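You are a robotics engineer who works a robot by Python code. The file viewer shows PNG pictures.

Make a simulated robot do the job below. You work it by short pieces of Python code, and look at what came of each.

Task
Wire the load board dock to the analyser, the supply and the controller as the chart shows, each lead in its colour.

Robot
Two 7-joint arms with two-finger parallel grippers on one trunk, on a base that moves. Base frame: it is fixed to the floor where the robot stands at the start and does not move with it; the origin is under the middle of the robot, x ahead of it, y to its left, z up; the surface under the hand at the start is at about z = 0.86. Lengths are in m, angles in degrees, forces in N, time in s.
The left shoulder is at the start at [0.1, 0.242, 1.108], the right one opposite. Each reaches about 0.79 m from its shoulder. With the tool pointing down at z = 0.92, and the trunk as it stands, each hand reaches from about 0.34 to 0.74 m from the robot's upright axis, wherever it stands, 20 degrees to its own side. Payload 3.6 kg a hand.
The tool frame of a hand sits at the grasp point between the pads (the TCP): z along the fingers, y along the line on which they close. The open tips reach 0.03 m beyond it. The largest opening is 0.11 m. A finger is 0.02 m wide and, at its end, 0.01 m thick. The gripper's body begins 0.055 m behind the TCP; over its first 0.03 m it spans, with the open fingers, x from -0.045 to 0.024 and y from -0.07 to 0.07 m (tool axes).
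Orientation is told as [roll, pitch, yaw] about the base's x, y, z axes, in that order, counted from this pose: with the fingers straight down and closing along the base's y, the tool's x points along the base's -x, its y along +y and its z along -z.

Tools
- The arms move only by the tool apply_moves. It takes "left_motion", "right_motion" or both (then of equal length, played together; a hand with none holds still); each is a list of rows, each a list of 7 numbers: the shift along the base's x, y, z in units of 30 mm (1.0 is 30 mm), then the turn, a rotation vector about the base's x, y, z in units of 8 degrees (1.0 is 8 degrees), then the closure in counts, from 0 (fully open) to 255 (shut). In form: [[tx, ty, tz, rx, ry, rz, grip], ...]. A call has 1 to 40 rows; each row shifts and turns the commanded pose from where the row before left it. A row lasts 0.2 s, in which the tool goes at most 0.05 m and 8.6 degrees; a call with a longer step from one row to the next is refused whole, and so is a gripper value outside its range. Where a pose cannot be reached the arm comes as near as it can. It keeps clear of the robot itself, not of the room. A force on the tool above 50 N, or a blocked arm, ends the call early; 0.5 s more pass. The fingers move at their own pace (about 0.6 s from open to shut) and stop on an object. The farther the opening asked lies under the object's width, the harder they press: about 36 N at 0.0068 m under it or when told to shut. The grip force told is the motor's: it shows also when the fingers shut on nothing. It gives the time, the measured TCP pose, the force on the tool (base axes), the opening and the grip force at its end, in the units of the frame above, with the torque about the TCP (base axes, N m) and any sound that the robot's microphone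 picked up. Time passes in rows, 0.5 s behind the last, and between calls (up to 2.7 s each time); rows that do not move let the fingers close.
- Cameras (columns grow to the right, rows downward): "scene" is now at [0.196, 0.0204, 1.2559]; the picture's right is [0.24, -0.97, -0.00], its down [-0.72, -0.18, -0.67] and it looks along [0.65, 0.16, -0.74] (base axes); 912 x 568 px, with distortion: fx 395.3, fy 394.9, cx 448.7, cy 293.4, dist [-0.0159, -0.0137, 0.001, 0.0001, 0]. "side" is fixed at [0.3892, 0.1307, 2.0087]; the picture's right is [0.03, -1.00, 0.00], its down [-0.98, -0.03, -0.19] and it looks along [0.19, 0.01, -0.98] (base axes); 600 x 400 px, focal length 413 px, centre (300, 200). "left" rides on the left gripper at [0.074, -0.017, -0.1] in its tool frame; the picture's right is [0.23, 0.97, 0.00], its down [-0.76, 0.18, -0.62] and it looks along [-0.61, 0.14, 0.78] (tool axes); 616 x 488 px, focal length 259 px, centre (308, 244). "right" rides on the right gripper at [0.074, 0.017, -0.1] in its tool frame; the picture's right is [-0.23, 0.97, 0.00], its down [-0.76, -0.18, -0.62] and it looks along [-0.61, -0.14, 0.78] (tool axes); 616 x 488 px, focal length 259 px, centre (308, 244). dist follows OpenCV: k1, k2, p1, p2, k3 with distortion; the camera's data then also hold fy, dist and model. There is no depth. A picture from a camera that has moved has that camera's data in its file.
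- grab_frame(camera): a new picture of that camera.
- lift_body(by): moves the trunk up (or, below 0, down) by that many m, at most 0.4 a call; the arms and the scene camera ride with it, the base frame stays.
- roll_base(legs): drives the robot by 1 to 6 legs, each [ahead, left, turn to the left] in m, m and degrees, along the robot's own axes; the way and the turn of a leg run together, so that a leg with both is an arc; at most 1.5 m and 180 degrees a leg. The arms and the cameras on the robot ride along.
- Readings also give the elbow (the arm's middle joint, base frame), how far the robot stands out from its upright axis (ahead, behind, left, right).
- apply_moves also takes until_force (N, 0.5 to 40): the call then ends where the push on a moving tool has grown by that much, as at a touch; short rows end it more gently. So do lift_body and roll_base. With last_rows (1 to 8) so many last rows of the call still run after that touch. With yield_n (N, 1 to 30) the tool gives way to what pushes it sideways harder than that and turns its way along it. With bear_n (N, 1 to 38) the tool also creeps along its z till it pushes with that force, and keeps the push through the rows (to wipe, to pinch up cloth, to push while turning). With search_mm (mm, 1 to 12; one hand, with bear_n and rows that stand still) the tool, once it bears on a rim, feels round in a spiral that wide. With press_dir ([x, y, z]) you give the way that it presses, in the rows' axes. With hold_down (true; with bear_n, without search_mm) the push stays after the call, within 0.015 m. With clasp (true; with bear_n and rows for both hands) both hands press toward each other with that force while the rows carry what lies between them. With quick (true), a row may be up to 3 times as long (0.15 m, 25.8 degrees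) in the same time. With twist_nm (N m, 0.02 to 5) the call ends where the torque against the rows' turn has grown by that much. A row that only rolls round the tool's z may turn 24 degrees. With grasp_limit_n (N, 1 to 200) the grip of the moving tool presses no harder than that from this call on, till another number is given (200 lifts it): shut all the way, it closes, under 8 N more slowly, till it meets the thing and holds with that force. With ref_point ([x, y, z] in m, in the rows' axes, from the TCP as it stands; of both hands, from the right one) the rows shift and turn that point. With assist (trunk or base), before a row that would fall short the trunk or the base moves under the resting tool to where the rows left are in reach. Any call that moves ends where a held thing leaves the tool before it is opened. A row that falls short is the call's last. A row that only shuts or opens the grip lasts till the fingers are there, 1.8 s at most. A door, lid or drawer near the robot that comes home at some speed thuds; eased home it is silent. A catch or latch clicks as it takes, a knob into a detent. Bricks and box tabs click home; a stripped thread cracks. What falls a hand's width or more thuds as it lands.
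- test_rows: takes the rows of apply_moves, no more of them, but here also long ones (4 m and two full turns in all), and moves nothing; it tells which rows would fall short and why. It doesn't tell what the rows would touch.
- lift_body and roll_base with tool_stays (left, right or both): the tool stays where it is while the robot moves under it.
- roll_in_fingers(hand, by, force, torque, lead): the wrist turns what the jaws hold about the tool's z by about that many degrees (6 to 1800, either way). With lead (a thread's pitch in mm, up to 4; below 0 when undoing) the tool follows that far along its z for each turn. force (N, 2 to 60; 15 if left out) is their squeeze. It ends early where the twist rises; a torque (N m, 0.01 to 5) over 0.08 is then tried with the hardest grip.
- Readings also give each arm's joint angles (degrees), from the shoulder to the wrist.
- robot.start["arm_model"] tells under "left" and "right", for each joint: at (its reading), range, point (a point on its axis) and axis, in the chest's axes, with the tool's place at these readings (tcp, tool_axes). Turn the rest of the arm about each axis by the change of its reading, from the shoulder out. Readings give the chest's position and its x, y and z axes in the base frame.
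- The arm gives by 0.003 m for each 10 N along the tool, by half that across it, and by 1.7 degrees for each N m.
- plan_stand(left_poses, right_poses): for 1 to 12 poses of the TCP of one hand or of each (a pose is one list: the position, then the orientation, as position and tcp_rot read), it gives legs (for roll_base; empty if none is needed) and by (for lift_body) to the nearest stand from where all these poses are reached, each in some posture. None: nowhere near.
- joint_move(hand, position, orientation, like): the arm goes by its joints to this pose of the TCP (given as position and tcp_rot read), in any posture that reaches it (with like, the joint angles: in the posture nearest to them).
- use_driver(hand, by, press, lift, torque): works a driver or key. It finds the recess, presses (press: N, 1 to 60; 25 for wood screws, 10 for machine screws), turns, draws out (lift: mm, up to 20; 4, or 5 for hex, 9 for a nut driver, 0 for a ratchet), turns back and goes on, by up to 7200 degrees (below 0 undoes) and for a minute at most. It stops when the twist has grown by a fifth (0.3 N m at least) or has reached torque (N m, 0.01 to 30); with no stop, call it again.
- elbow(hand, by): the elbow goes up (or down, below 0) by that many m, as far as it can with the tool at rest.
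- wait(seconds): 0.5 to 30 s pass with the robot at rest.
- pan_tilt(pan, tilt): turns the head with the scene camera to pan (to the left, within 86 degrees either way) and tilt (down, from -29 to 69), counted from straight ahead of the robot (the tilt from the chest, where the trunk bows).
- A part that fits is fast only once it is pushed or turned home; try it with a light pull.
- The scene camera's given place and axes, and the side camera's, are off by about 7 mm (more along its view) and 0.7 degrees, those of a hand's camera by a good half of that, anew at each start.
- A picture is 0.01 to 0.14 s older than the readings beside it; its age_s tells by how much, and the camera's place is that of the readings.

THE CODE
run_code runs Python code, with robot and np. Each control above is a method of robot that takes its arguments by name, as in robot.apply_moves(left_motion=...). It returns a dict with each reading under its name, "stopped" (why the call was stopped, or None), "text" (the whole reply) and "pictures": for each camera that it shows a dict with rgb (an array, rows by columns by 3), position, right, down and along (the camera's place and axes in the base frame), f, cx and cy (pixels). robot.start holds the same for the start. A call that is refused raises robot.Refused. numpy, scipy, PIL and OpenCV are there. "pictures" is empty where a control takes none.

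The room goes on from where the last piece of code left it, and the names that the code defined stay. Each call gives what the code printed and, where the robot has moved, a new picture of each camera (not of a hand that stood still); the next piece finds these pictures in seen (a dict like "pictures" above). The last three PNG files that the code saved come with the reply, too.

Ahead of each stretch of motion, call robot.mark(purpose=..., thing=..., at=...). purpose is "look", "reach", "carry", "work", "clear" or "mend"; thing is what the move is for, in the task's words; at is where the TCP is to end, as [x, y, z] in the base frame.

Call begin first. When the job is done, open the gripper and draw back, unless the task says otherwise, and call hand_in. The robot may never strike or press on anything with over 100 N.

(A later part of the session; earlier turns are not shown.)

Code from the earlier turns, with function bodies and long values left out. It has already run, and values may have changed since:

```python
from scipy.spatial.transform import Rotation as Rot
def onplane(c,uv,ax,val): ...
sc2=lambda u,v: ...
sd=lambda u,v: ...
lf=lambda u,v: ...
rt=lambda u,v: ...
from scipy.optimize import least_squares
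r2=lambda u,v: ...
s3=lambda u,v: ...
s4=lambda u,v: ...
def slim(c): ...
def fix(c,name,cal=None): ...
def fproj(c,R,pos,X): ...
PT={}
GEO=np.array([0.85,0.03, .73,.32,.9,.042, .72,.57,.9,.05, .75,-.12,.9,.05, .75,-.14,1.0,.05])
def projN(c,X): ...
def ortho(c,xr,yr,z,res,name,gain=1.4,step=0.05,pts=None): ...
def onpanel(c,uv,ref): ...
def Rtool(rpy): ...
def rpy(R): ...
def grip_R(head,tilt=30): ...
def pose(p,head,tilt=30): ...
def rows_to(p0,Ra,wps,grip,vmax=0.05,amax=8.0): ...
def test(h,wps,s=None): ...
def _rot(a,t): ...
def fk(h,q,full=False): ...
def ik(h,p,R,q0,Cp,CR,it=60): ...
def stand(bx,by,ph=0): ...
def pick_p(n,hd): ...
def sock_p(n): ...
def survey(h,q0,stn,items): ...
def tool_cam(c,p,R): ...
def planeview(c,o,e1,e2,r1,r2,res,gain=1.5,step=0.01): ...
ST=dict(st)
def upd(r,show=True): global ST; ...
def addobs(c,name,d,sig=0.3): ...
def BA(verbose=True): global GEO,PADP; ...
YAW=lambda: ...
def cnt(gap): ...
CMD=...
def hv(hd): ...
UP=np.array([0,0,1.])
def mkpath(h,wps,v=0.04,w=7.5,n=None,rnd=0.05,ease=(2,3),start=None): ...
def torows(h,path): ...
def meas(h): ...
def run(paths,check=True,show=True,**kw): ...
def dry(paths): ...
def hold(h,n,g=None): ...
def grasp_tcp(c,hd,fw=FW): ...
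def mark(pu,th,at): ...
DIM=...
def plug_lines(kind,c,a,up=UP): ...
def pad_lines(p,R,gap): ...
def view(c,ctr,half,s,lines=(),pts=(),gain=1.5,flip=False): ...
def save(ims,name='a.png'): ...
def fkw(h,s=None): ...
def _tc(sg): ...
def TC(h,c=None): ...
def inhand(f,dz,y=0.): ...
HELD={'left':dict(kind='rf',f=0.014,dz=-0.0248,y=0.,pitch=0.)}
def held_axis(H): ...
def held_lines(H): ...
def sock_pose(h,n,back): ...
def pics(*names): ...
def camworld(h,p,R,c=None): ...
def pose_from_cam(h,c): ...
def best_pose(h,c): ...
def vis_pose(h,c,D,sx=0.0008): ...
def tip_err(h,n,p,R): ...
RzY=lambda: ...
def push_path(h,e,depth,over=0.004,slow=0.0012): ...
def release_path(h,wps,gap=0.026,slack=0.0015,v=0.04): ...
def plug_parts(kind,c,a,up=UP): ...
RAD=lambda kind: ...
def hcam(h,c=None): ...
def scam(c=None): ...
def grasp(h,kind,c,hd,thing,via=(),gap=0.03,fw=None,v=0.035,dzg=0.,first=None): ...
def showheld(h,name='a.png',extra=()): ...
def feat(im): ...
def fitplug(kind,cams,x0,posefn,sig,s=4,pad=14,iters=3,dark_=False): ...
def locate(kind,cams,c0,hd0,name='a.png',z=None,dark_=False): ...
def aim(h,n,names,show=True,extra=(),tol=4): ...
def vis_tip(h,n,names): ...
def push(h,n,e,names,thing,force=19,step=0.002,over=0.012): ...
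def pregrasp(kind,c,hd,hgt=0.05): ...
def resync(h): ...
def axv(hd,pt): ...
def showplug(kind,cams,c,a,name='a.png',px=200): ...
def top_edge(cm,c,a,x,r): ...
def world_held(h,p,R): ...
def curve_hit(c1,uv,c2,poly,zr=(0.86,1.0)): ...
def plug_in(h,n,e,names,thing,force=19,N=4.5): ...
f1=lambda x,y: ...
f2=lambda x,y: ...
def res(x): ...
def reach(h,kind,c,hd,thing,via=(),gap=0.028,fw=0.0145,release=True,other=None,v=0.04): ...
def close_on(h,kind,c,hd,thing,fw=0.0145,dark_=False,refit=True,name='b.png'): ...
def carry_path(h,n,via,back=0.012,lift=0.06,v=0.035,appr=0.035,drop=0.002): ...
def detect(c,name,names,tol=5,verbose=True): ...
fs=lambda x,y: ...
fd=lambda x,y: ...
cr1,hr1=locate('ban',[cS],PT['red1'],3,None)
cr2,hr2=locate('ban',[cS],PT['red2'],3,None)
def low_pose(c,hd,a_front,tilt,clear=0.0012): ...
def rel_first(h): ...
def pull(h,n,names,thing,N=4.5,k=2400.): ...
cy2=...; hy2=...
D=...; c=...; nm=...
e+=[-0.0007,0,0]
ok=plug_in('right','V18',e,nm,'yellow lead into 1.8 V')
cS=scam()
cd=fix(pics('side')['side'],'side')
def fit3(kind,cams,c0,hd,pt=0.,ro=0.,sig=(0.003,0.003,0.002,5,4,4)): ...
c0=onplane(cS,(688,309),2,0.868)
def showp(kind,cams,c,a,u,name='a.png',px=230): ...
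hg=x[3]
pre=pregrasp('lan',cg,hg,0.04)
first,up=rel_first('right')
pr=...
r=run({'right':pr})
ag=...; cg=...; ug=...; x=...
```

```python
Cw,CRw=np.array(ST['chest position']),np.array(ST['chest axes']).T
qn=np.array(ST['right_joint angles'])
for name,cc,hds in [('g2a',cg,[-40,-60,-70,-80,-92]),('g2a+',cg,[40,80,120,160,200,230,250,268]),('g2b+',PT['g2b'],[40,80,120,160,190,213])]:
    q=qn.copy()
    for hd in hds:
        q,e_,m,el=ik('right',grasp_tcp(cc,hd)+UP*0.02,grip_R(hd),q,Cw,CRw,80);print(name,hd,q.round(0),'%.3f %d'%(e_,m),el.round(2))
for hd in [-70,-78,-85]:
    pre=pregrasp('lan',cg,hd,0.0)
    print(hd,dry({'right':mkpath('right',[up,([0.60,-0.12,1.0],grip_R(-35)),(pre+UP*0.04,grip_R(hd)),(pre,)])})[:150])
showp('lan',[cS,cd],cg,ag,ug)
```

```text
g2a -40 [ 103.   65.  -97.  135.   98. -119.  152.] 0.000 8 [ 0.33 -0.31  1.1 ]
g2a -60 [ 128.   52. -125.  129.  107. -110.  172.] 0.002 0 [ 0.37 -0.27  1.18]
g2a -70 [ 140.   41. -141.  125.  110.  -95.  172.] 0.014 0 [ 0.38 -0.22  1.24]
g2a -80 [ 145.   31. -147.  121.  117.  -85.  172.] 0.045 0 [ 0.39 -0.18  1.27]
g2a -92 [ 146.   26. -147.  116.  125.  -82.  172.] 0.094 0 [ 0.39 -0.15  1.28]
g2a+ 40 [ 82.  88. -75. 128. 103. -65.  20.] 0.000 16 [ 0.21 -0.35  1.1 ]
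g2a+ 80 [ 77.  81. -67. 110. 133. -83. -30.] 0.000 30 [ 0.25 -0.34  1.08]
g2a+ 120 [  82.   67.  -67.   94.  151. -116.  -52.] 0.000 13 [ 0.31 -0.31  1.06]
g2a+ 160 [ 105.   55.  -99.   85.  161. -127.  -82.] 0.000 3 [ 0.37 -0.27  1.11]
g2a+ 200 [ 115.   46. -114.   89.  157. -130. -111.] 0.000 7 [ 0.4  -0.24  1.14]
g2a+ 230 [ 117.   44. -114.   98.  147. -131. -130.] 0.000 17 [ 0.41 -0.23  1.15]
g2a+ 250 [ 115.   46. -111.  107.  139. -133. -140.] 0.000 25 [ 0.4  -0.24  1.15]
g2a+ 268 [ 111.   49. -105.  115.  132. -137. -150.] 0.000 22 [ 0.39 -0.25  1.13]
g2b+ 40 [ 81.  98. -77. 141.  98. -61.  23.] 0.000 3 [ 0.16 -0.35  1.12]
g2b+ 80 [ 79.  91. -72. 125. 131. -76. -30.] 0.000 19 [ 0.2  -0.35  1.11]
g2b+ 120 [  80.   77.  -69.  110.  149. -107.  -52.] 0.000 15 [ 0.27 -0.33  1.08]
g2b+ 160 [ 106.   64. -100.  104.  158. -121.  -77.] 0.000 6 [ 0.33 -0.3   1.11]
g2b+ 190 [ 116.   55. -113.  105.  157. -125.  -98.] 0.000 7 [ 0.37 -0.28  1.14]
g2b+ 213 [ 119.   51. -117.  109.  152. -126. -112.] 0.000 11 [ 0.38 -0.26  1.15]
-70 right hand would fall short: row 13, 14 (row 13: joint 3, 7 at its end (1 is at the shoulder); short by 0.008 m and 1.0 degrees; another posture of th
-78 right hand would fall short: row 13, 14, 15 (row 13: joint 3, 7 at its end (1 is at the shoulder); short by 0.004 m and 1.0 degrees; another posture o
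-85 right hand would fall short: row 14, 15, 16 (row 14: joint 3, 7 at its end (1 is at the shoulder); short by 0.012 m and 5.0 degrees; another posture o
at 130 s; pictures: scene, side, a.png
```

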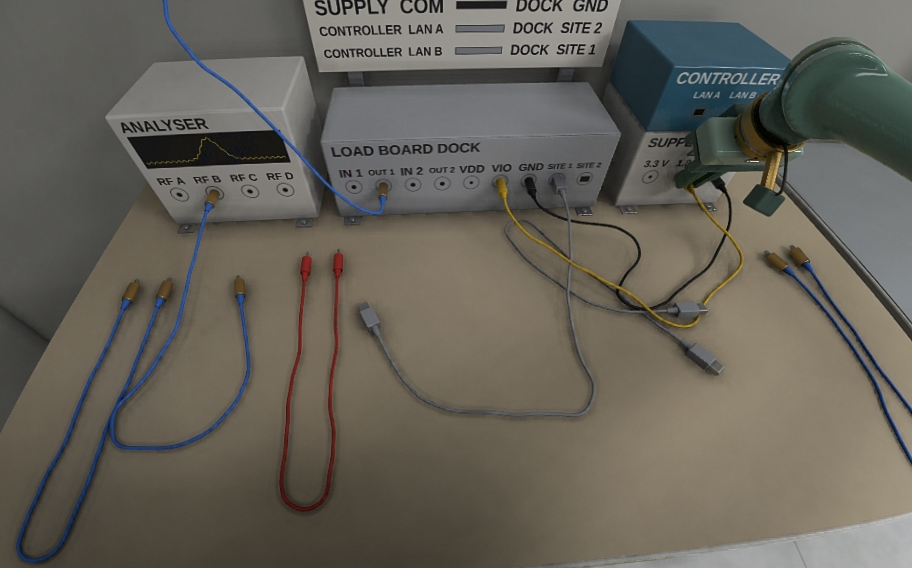

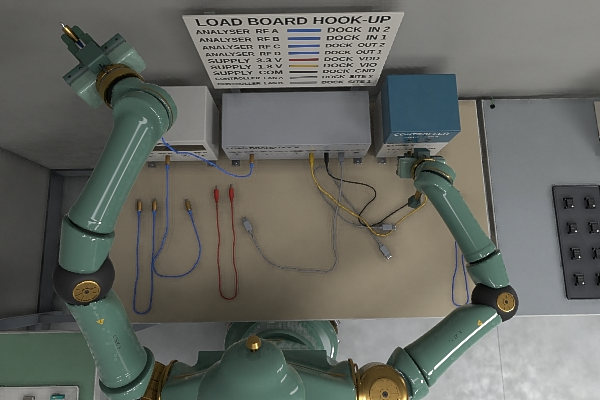

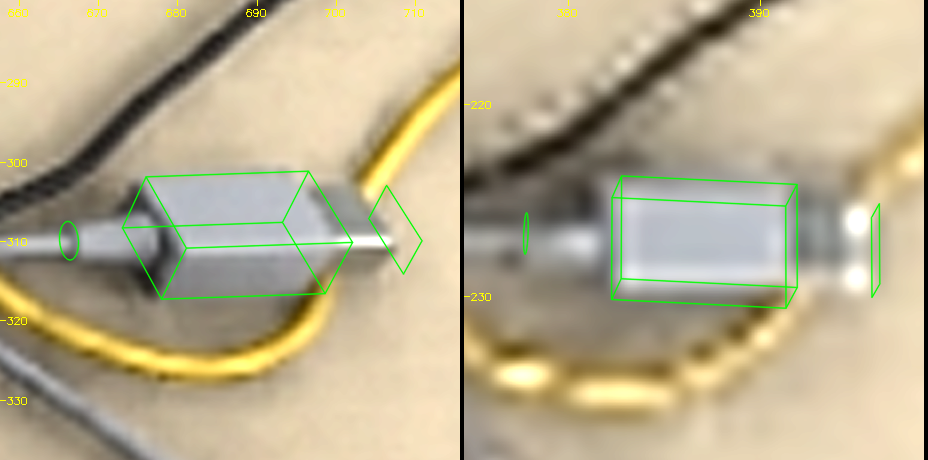

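```python
cg=np.array([0.5285,-0.110,0.868]);hg=268
pre=pregrasp('lan',cg,hg,0.05)
p,Ra,_=CMD['right'];p1=p+hv(YAW())*0.0012
first=[(p1,Ra,cnt(0.025))]*2
wps=[(p1-Ra[:,2]*0.045,),([0.615,-0.135,1.01],grip_R(50,24),cnt(0.023)),([0.56,-0.11,1.0],grip_R(110,17)),([0.54,-0.10,0.985],grip_R(170,17)),(pre+[0,0,0.02],grip_R(225,24)),(pre,grip_R(256,29))]
pr=first+mkpath('right',wps,start=first[-1],rnd=0.03,w=8.3,ease=(1,2));print(len(pr))
mark('reach','grey lead for SITE 2',grasp_tcp(cg,hg))
r=run({'right':pr})
if r:
    resync('right');cR=hcam('right')
    x,(cg,ag,ug)=fit3('lan',[cR,cS],cg,hg,4,0,sig=(0.003,0.003,0.001,5,3,2));showp('lan',[cR,cS],cg,ag,ug,px=300)
```

```text
36
t 137.3 stopped: None
  > right joints allow a turn about the tool's z of: [340.0, -50.0]
  right [0.531, -0.0856, 0.9428] [0.4, -29.6, -104.0] F [0.1, 0.2, 0.0] T [-0.01, -0.01, -0.02] gap 0.0234 gf 0.1 q [ 116   46 -106  110  144 -140 -138]
  meas-cmd right [ 1.6 -0.1  0.8] [-0.67 -0.19  0.2 ]
fit3 [  0.5288  -0.1128   0.8682 270.5997   5.487    0.1158]
at 137 s; pictures: scene, right, side, a.png
```

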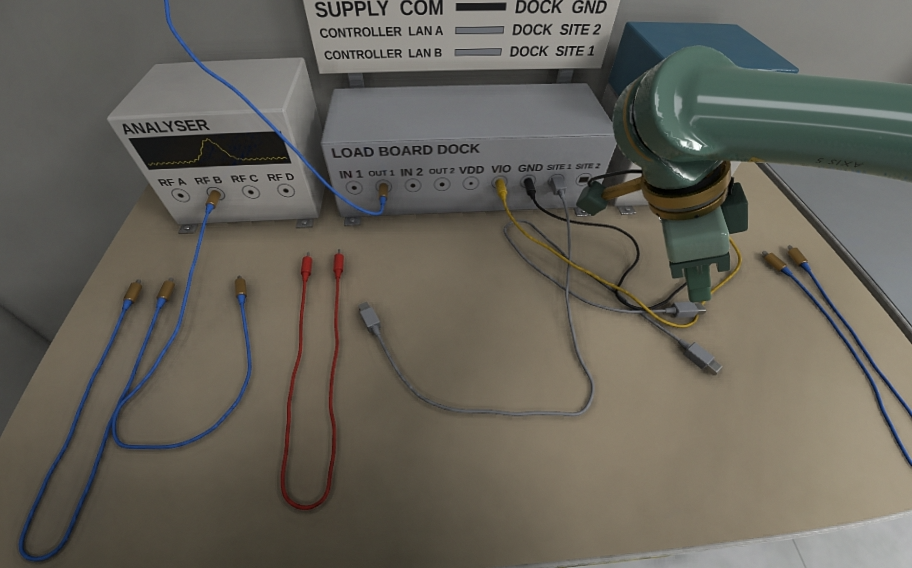

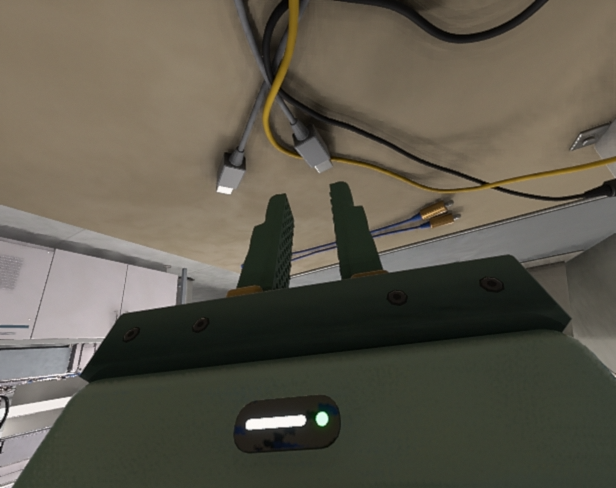

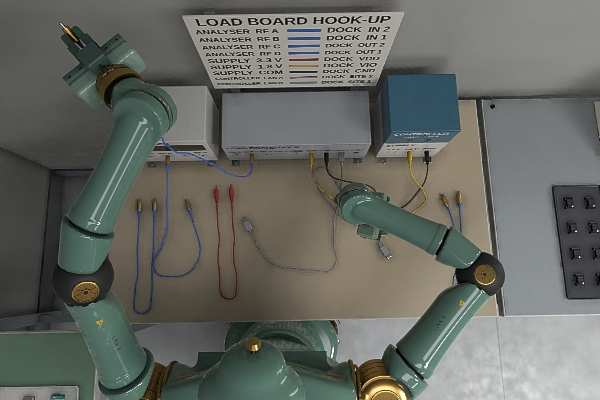

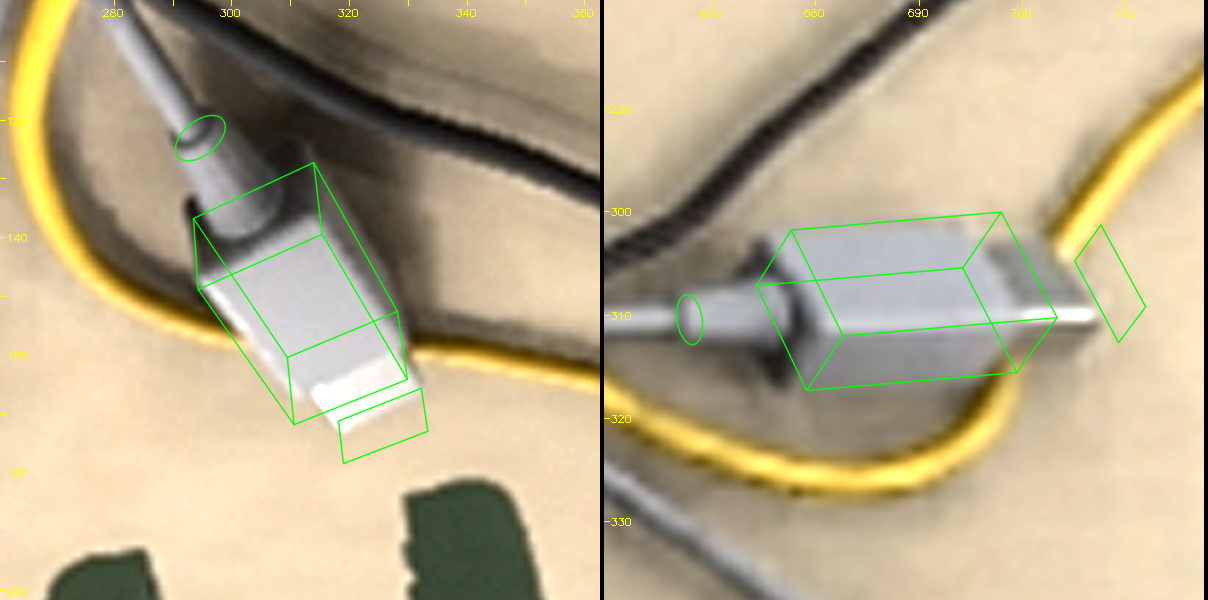

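```python
def vmap(cm,c,px,off=0,rel=0.036):
    d=(c-cm['position'])@cm['along'];half=max(12,int(rel*cm['f']/d));u,v=projN(cm,c);x0,y0=int(round(u))-half,int(round(v))-half;s=px/half
    return lambda x,y:np.array([x0+(x-off+.5)/s-.5,y0+(y+.5)/s-.5])
def lan_pt(x,k,i,j,l):
    d=DIM['lan'];a=axv(x[3],x[4]);up=Rot.from_rotvec(a*np.radians(x[5])).apply(UP);s_=np.cross(up,a);s_/=np.linalg.norm(s_);u=np.cross(a,s_)
    return x[:3]+(a*i*d['L']/2+s_*j*d['w']+u*l*d['hh'] if k=='b' else a*(d['L']/2+d['pl'])+s_*j*d['pw']+u*l*d['ph'])
def fit_corners(ob,x0):
    def res(x): return np.r_[np.concatenate([projN(cm,lan_pt(x,k,i,j,l))-uv for cm,k,i,j,l,uv in ob]),(min(lan_pt(x,'b',i,j,-1)[2] for i in(-1,1) for j in(-1,1))-GEO[0])/0.001]
    s=least_squares(res,x0,x_scale=[.001]*3+[1]*3,loss='soft_l1');print(s.x,s.fun.round(1));x=s.x;a=axv(x[3],x[4])
    return x,(x[:3],a,Rot.from_rotvec(a*np.radians(x[5])).apply(UP))
f1=vmap(cR,cg,300);f2=vmap(cS,cg,300,604)
ob=[(cR,'b',-1,-1,1,f1(199,286)),(cR,'b',-1,1,1,f1(320,210)),(cR,'b',1,-1,1,f1(298,402)),(cR,'b',1,1,1,f1(408,348)),(cR,'t',1,-1,1,f1(342,433)),(cR,'t',1,1,1,f1(422,390)),(cR,'b',-1,-1,-1,f1(187,205)),(cR,'b',-1,1,-1,f1(303,145)),
(cS,'b',-1,1,1,f2(765,238)),(cS,'b',-1,-1,1,f2(818,333)),(cS,'b',1,1,1,f2(962,222)),(cS,'b',1,-1,1,f2(1012,325)),(cS,'t',1,1,1,f2(1042,240)),(cS,'t',1,-1,1,f2(1097,312)),(cS,'b',-1,-1,-1,f2(780,385))]
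x,(cg,ag,ug)=fit_corners(ob,x);showp('lan',[cR,cS],cg,ag,ug,px=240)
```

```text
[  0.5295  -0.11     0.8671 271.273   -0.8322  -4.453 ] [-0.2 -1.   0.2  0.6 -0.5 -0.4 -0.2 -0.6  0.1 -0.5  0.6  0.1 -1.  -0.1 -0.4 -1.3  0.2 -1.3  0.7 -0.9  0.3 -0.3  1.5 -0.7  1.6 -0.3  1.   0.2  0.2
  0.   0.2]
at 137 s; pictures: a.png
```

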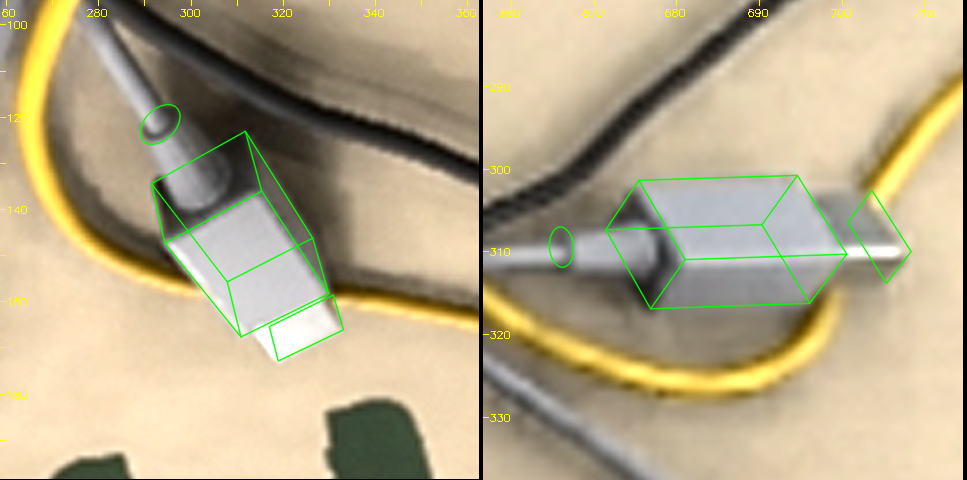

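```python
cg=np.array([0.5293,-0.1095,0.8668]);hg=271
g=grasp_tcp(cg,hg,0.0145)
mark('reach','grey lead for SITE 2',g)
r=run({'right':mkpath('right',[(g+UP*0.022,grip_R(hg),cnt(0.0225)),(g+UP*0.001,)],v=0.015,rnd=0.01,ease=(1,2))})
resync('right');cR=hcam('right');cS=scam();showp('lan',[cR,cS],cg,hv(hg),UP,px=240)
```

```text
t 138.6 stopped: None
  > right joints allow a turn about the tool's z of: [340.0, -30.0]
  right [0.5282, -0.0941, 0.8934] [0.0, -30.2, -89.3] F [-1.0, -0.3, 4.5] T [-0.03, 0.07, -0.04] gap 0.0221 gf 1.0 q [ 103   49 -100  115  128 -140 -150]
  meas-cmd right [-0.8  0.9  0.4] [-0.2 -0.  -0.3]
at 139 s; pictures: scene, right, side, a.png
```

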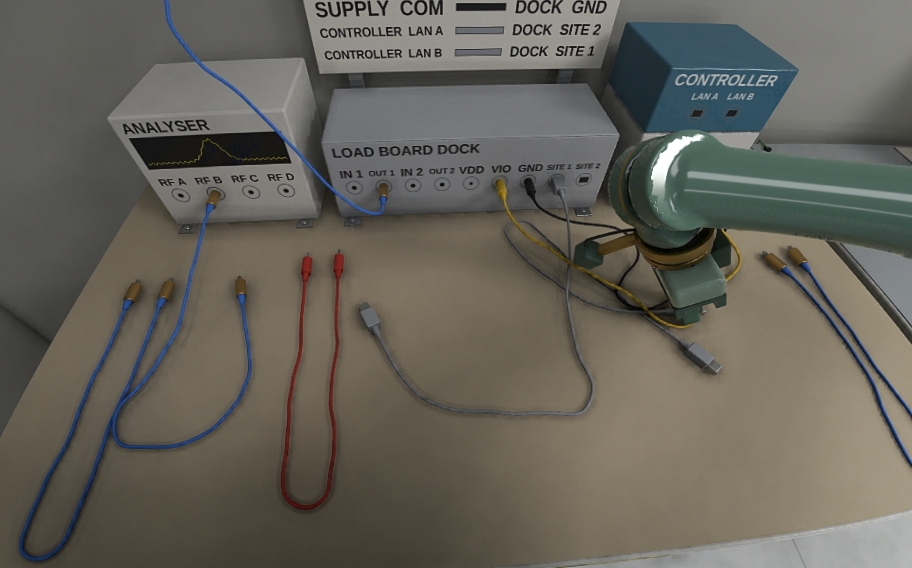

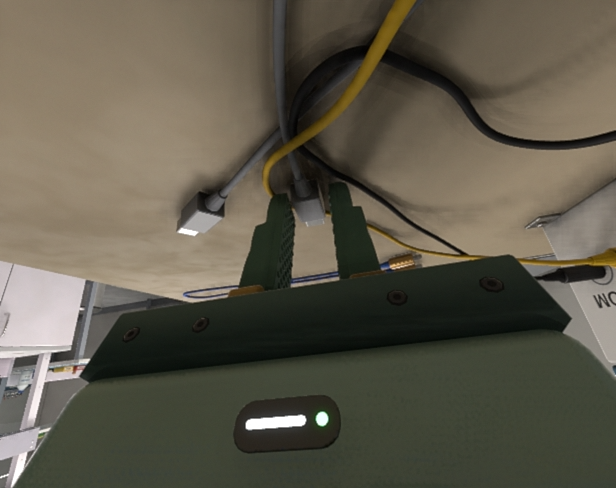

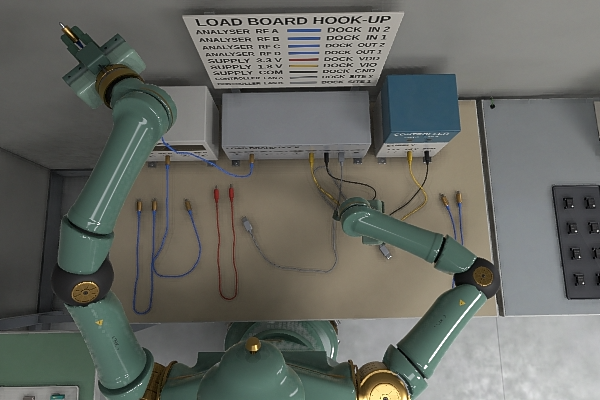

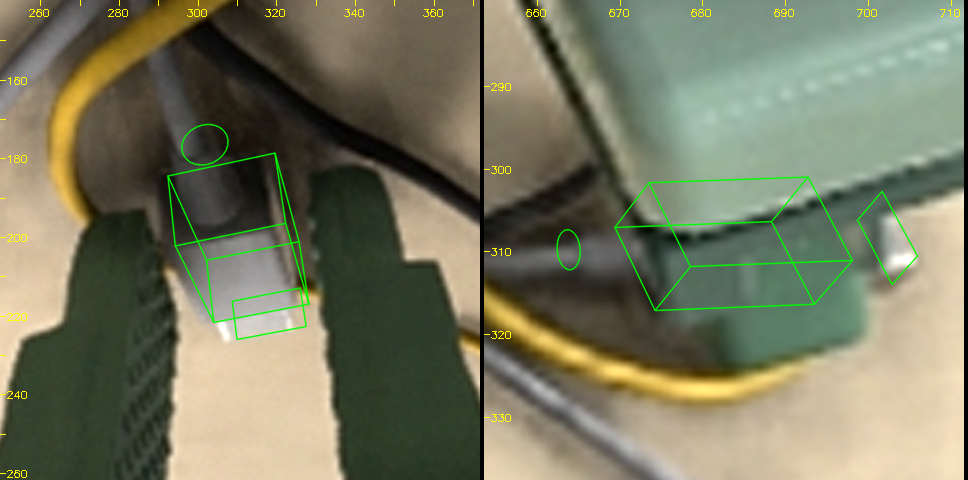

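```python
p,R,_=CMD['right']
r=run({'right':[(p+[0,0,0.0006],R,255)]*2},show='right')
c=pics('right')['right'];p,R=best_pose('right',c);d=Rot.from_euler('z',-hg,degrees=True).apply(cg-p)
HELD['right']=dict(kind='lan',f=d[0],dz=d[2],y=0.,pitch=0.);print(d)
showheld('right')
```

```text
t 139.3 stopped: None
  > right joints allow a turn about the tool's z of: [340.0, -30.0]
  right [0.5279, -0.0944, 0.8932] [-0.3, -30.2, -88.9] F [-2.8, -1.1, 2.8] T [-0.06, 0.14, 0.0] gap 0.015 gf 35.6 q [ 103   49 -100  115  128 -140 -150]
  meas-cmd right [-0.6  0.4 -0.5] [-0.01  0.24  0.16]
[ 0.0147  0.0013 -0.0268]
at 139 s; pictures: scene, right, side, a.png
```

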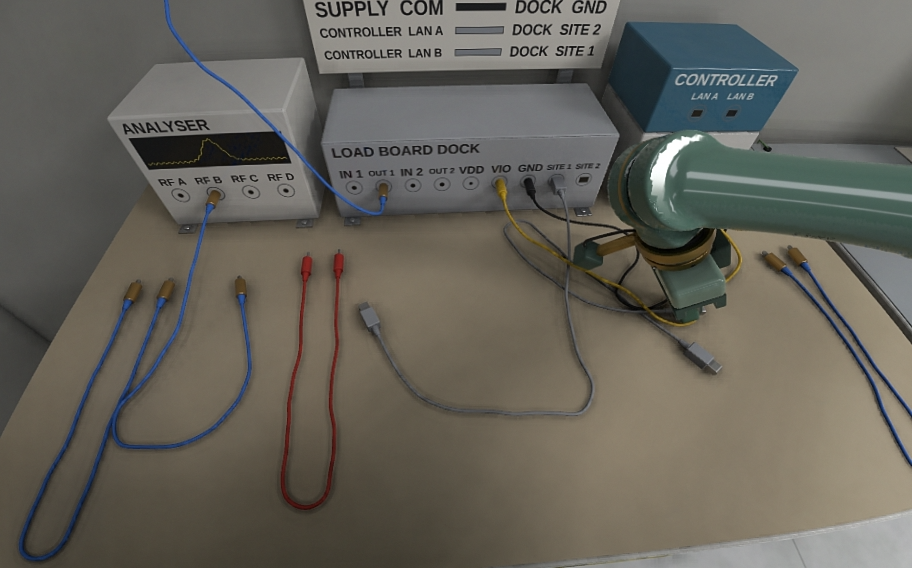

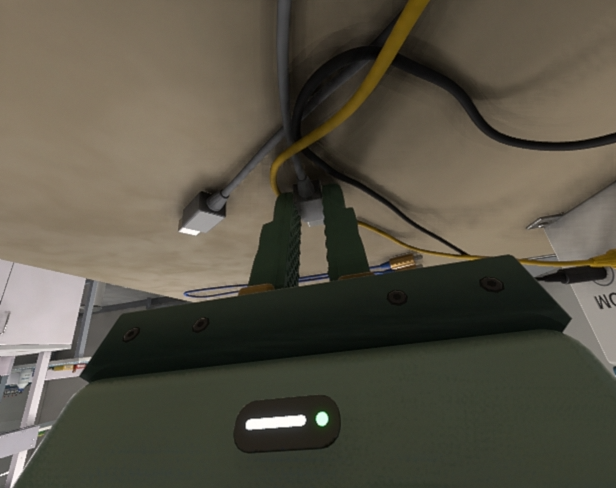

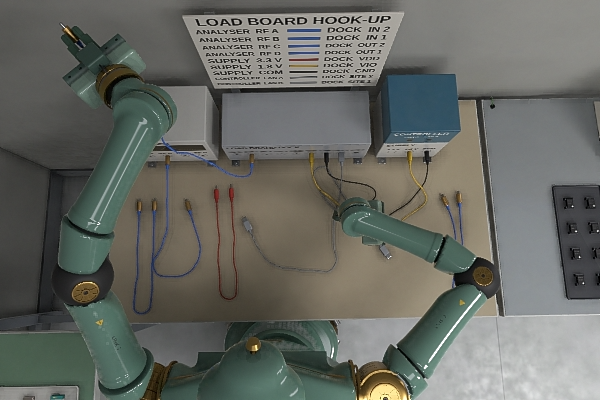

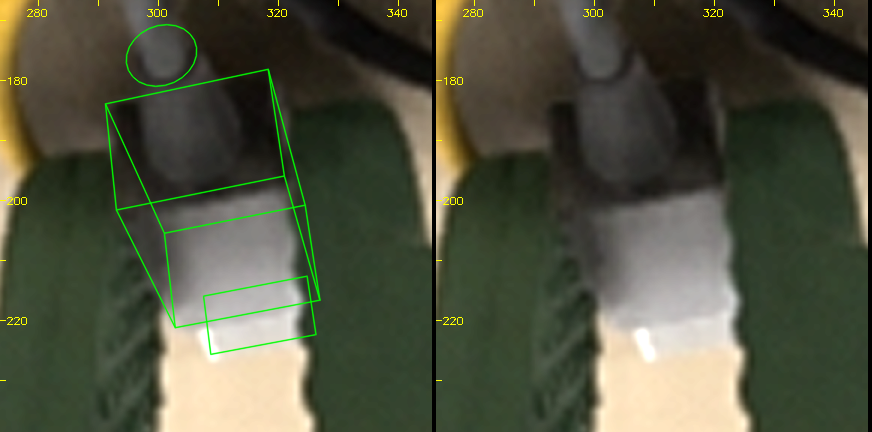

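```python
HELD['right']['dz']+=0.0005
p0=CMD['right'][0];p,R=sock_pose('right','SITE2',0.012)
mark('carry','grey lead to SITE 2',p)
wps=[(p0+[0,0.004,0.045],grip_R(268)),([0.53,-0.07,1.0],grip_R(222,24)),([0.545,-0.055,1.02],grip_R(165,17)),([0.57,-0.045,1.025],grip_R(105,18)),([0.62,-0.03,1.02],grip_R(45,26)),([0.65,-0.022,1.005],grip_R(10,30))]
pth=mkpath('right',wps,rnd=0.02,w=8.3,v=0.03,ease=(2,1));print(len(pth))
r=run({'right':pth})
```

```text
35
NOT RUN: right hand would fall short: row 13 (row 13: joint 5 at its end (1 is at the shoulder); short by 0.005 m and 8.0 degrees; another posture of the arm reaches the last pose; with assist the robot looks for a place from which the rows are in reach)
at 139 s; pictures: scene, side
```

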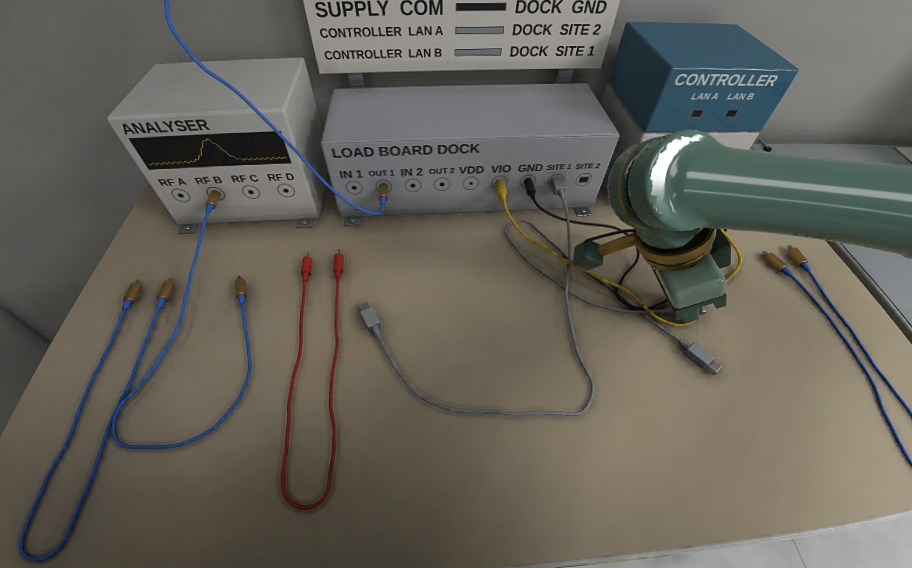

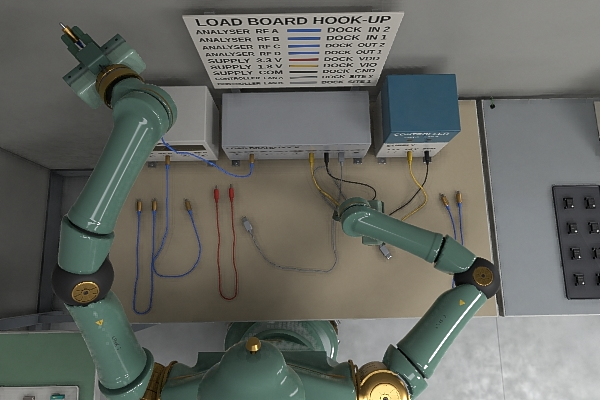

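```python
wps=[(p0+[0,0.004,0.045],grip_R(268,27)),([0.53,-0.07,0.99],grip_R(222,14)),([0.54,-0.055,1.01],grip_R(165,7)),([0.565,-0.045,1.02],grip_R(105,12)),([0.62,-0.03,1.02],grip_R(45,24)),([0.65,-0.022,1.005],grip_R(10,30))]
pth=mkpath('right',wps,rnd=0.02,w=8.3,v=0.03,ease=(2,1));print(len(pth))
r=run({'right':pth})
```

```text
35
t 146.8 stopped: None
  > right joints allow a turn about the tool's z of: [110.0, -240.0]
  right [0.6519, -0.0232, 1.0046] [0.2, -29.8, 10.1] F [0.0, 0.3, 0.5] T [-0.02, 0.01, -0.01] gap 0.0151 gf 36.3 q [ 138   48 -124  108  105  -66   70]
  meas-cmd right [ 1.9 -1.2 -0.4] [0.14 0.23 0.2 ]
at 147 s; pictures: scene, right, side
```

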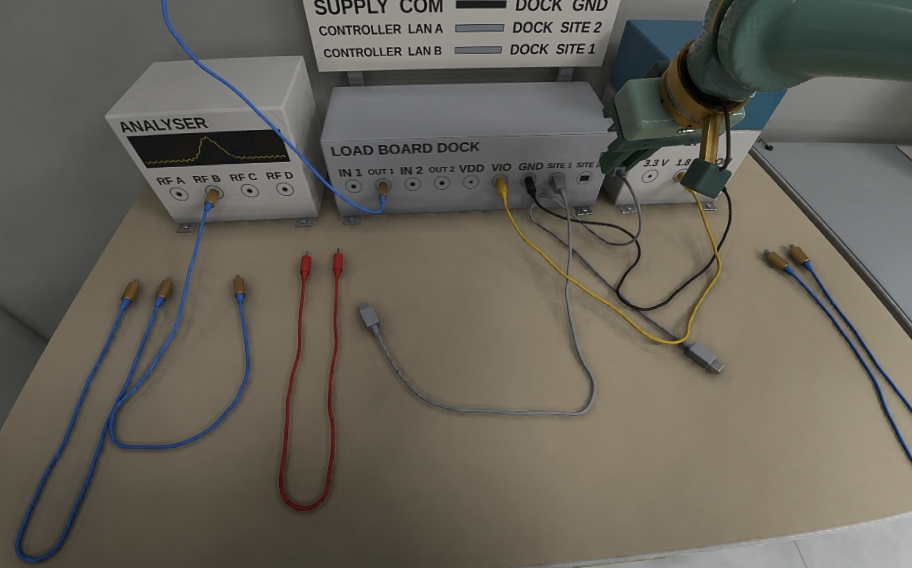

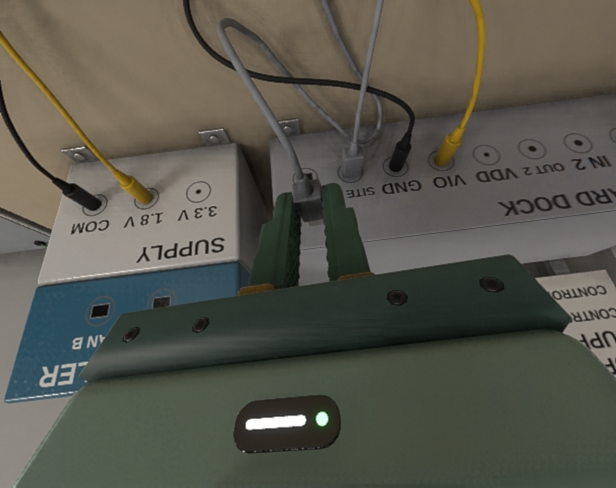

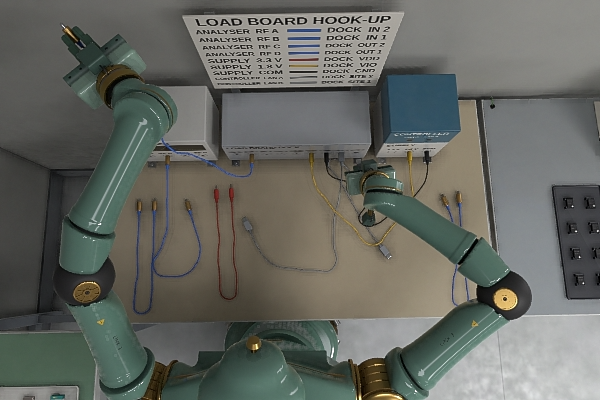

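```python
resync('right');p,R=sock_pose('right','SITE2',0.011)
r=run({'right':mkpath('right',[(p-hv(YAW())*0.008+UP*0.02,R),(p,R)],v=0.02,rnd=0.02,ease=(1,2))})
nm=['V33','VDD','OUT2','IN2','LANA','LANB']
e,c,D=aim('right','SITE2',nm)
```

```text
t 148.8 stopped: None
  > right joints allow a turn about the tool's z of: [90.0, -250.0]
  right [0.6761, -0.0184, 0.9424] [-0.2, -29.8, 2.2] F [-0.2, -0.2, 0.2] T [-0.02, 0.03, 0.02] gap 0.015 gf 36.3 q [ 128   43 -124  103   93  -64   83]
  meas-cmd right [-1.8  2.2  1. ] [-0.18  0.19 -0.13]
used ['V33', 'VDD'] dropped ['OUT2', 'IN2']
vis-meas [ 0.2 -0.   0.3] res 0.07 tip err [-13.     1.8    0.26] cmd [-11.  -0.  -0.]
at 149 s; pictures: scene, right, side, a.png
```

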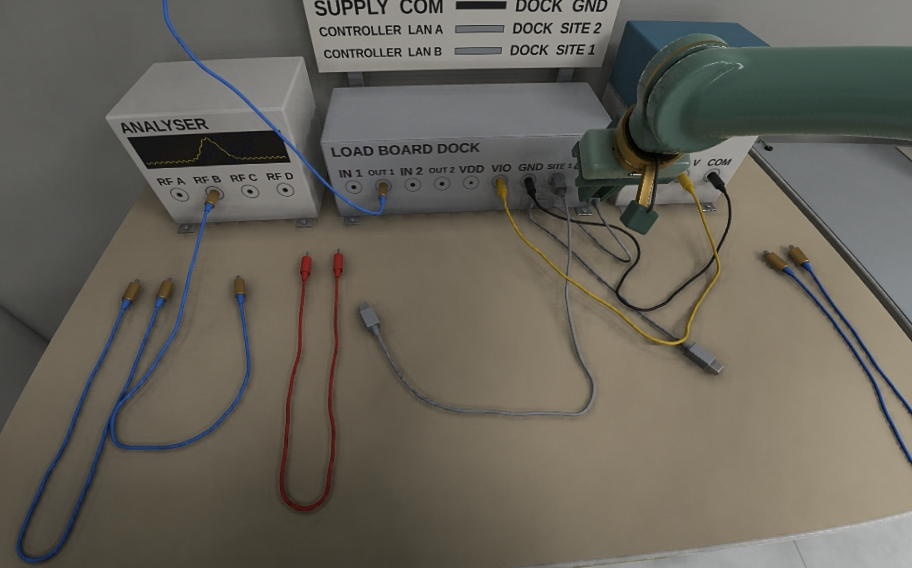

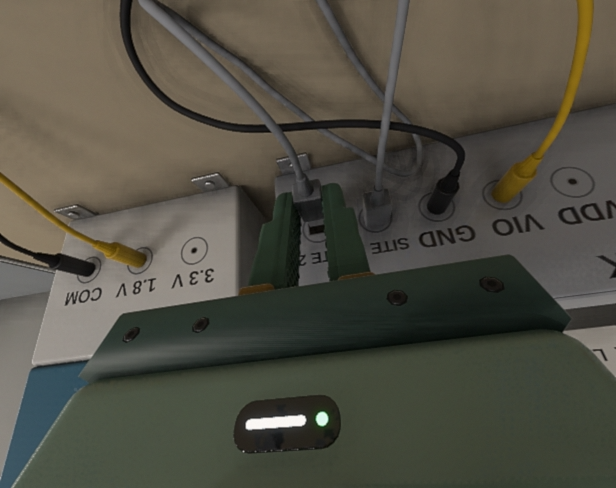

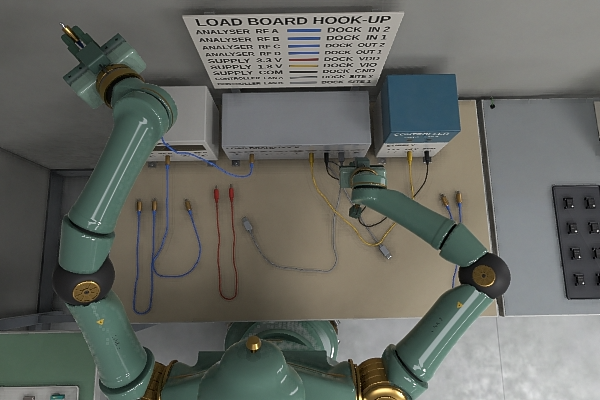

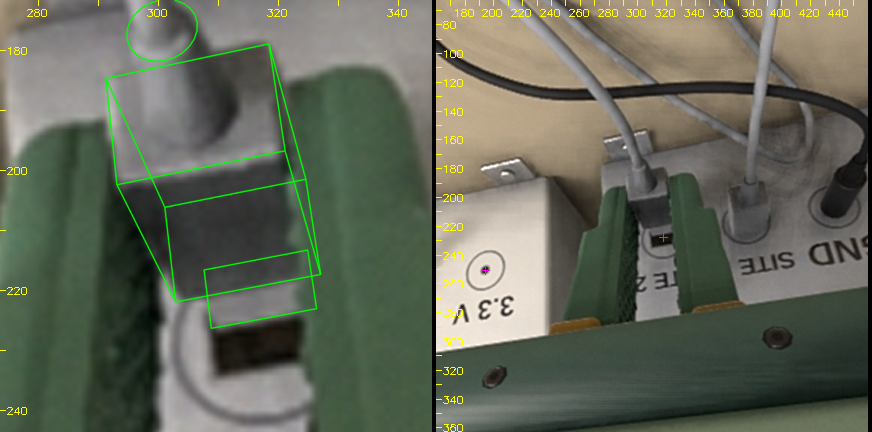

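```python
nm=['V33','VDD']
addobs(c,'right',D,0.25)
ok=plug_in('right','SITE2',e,nm,'grey lead into SITE 2')
cS=scam()
cr1,hr1=locate('ban',[cS],cr1,5,None);cr2,hr2=locate('ban',[cS],cr2,5,None)
save([view(cS,(322,265),30,7,plug_lines('ban',cr1,hv(hr1))+plug_lines('ban',cr2,hv(hr2)),gain=1.7)])
for cc,hd in [(cr2,hr2),(cr1,hr1),(cr1,14)]:
    g=grasp_tcp(cc,hd);print(dry({'right':mkpath('right',[(CMD['right'][0]+[-0.03,0,0.05],),([0.58,0.2,1.0],grip_R(hd)),(g+[-0.01,0,0.04],),(g,)])})[:170])
```

```text
push: stopped in row 16 (r of 17 ['heard: snap'] F [-6.4, -0.6, 1.8] T [-0.01, 0.09, 0.0] tip [12.42 -0.21 -0.27] res 0.01 gap 0.015
pull: [3.95, 1.99, -1.13] [] tip [12.29 -0.22 -0.09]
plug [0.6123 0.3687 0.8668] hd 5.6
plug [0.6162 0.3269 0.8668] hd 5.1
every row is in reach
every row is in reach
every row is in reach
at 153 s; pictures: scene, right, side, a.png
```

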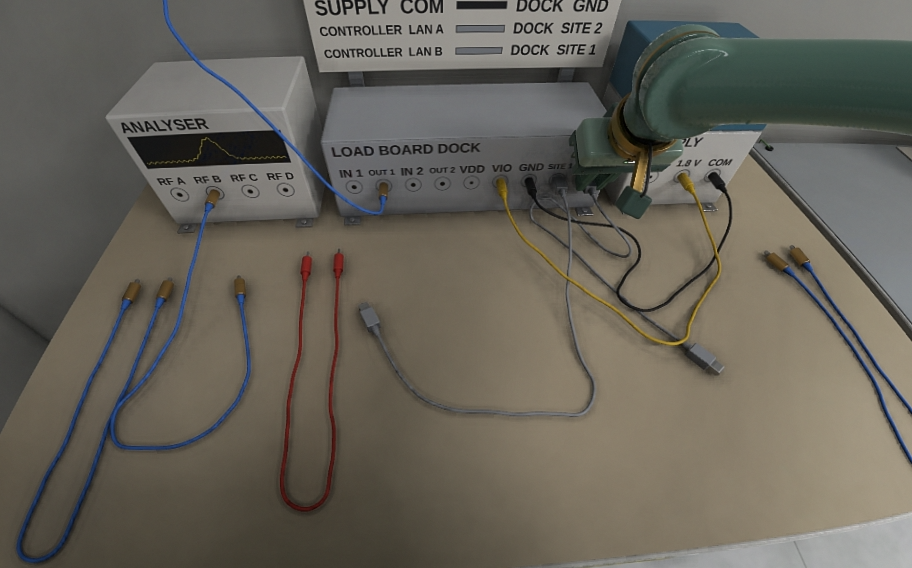

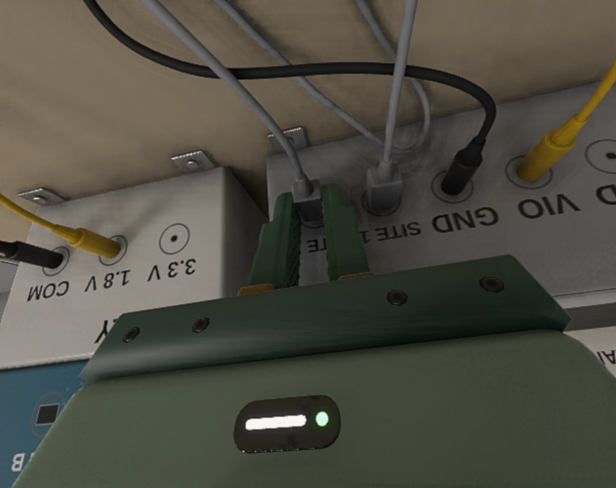

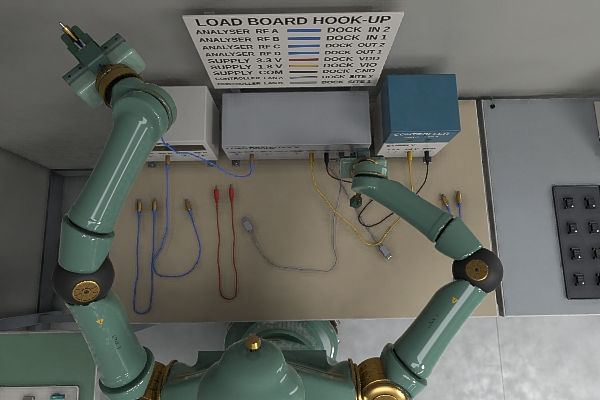

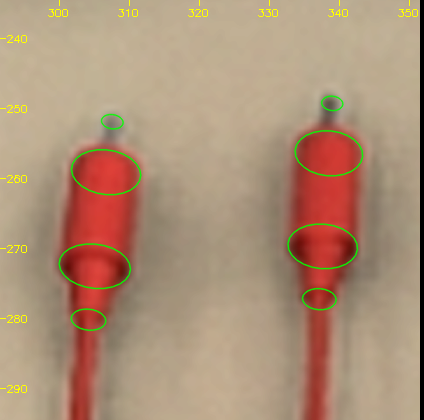

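```python
r=reach('right','ban',cr2,hr2,'red lead for VDD',via=[([0.60,0.10,1.01],grip_R(4),cnt(0.028)),([0.585,0.29,0.975],grip_R(hr2))])
ok=r and close_on('right','ban',cr2,hr2,'red lead for VDD')
if ok:
    pr,p=carry_path('right','VDD',[([0.56,0.28,1.06],grip_R(0)),([0.58,0.17,1.04],grip_R(-5))],lift=0.07,v=0.04,drop=0.012)
    mark('carry','red lead to VDD',p)
    r=run({'right':pr})
    nm=['OUT2','IN2','IN1','V33']
    if r: e,c,D=aim('right','VDD',nm)
```

```text
reach None F [0.4, -0.3, 0.5] q [ 120  -12 -119   80  100  -72  115] []
plug [0.6153 0.327  0.8668] hd 5.2
refit d [-0.8  0.2  0. ]
held [ 14.6  -0.3 -24.6] gap 0.0111 F [-0.3, 0.4, 0.7]
t 161.9 stopped: None
  > right joints allow a turn about the tool's z of: [70.0, -270.0]
  right [0.6721, 0.1449, 0.9394] [0.4, -30.1, 2.2] F [-0.1, -0.8, 0.3] T [0.02, 0.0, 0.0] gap 0.0114 gf 36.1 q [ 122   19 -116   94   96  -72  101]
  meas-cmd right [ 2.4  1.6 -0.3] [ 0.35 -0.09  0.17]
used ['OUT2', 'IN2', 'IN1', 'V33'] dropped []
vis-meas [ 0.2 -2.3  0.2] res 0.08 tip err [-9.45 -0.87 -0.57] cmd [-12.  -0.   0.]
at 162 s; pictures: scene, right, side, b.png, a.png
```

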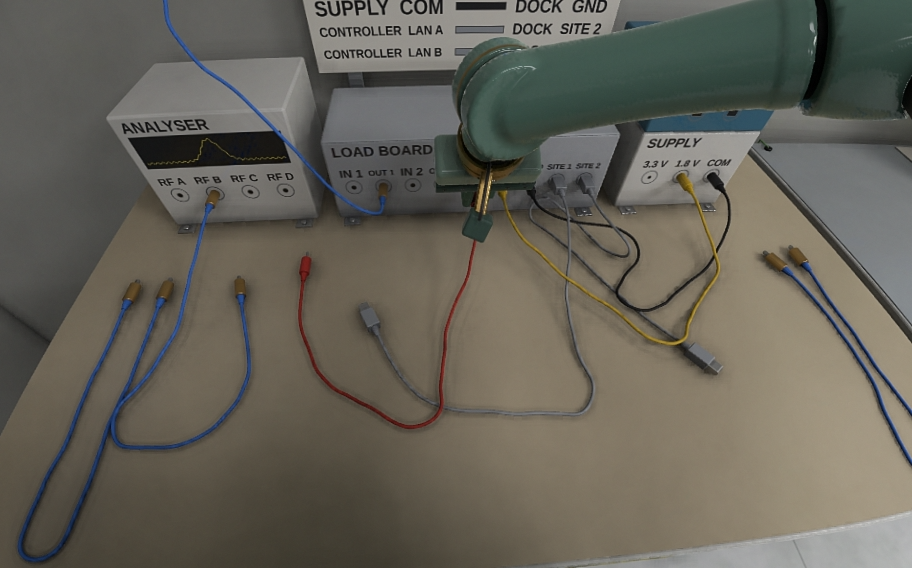

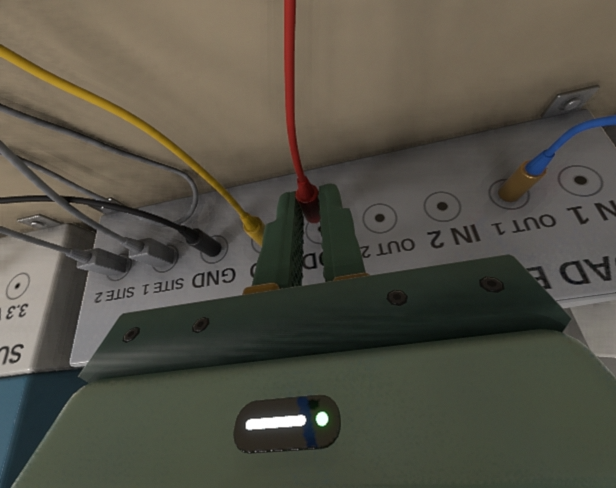

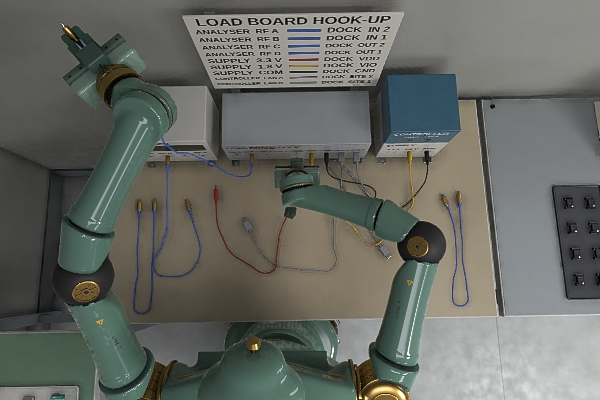

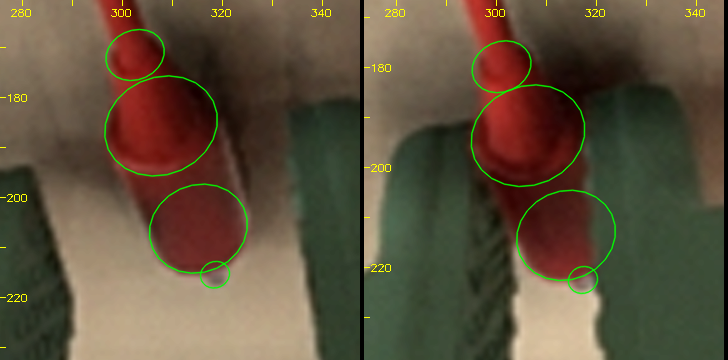

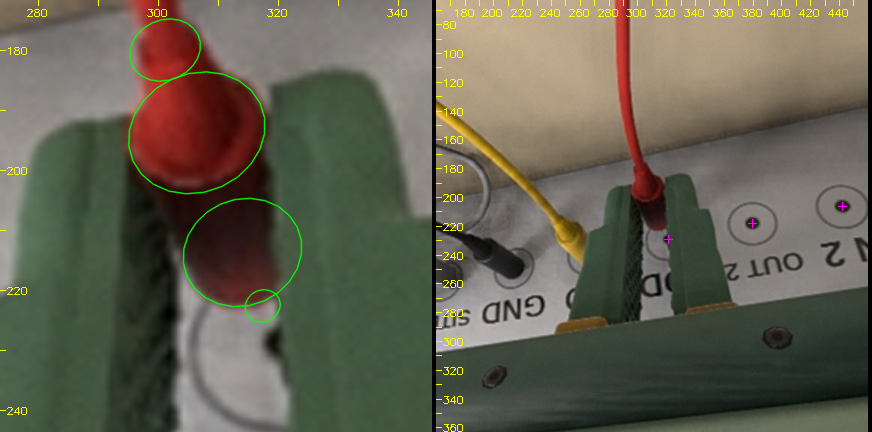

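```python
addobs(c,'right',D,0.25); ok=plug_in('right','VDD',e,nm,'red lead into VDD')
print(ok)
```

```text
push: stopped in row 15 (r of 16 ['heard: snap'] F [-6.2, -3.0, 1.0] T [-0.08, 0.09, -0.08] tip [12.4  -0.07 -0.03] res 0.06 gap 0.0114
pull: [4.37, -0.03, -1.06] [] tip [12.28 -0.1   0.12]
True
at 166 s; pictures: scene, right, side
```

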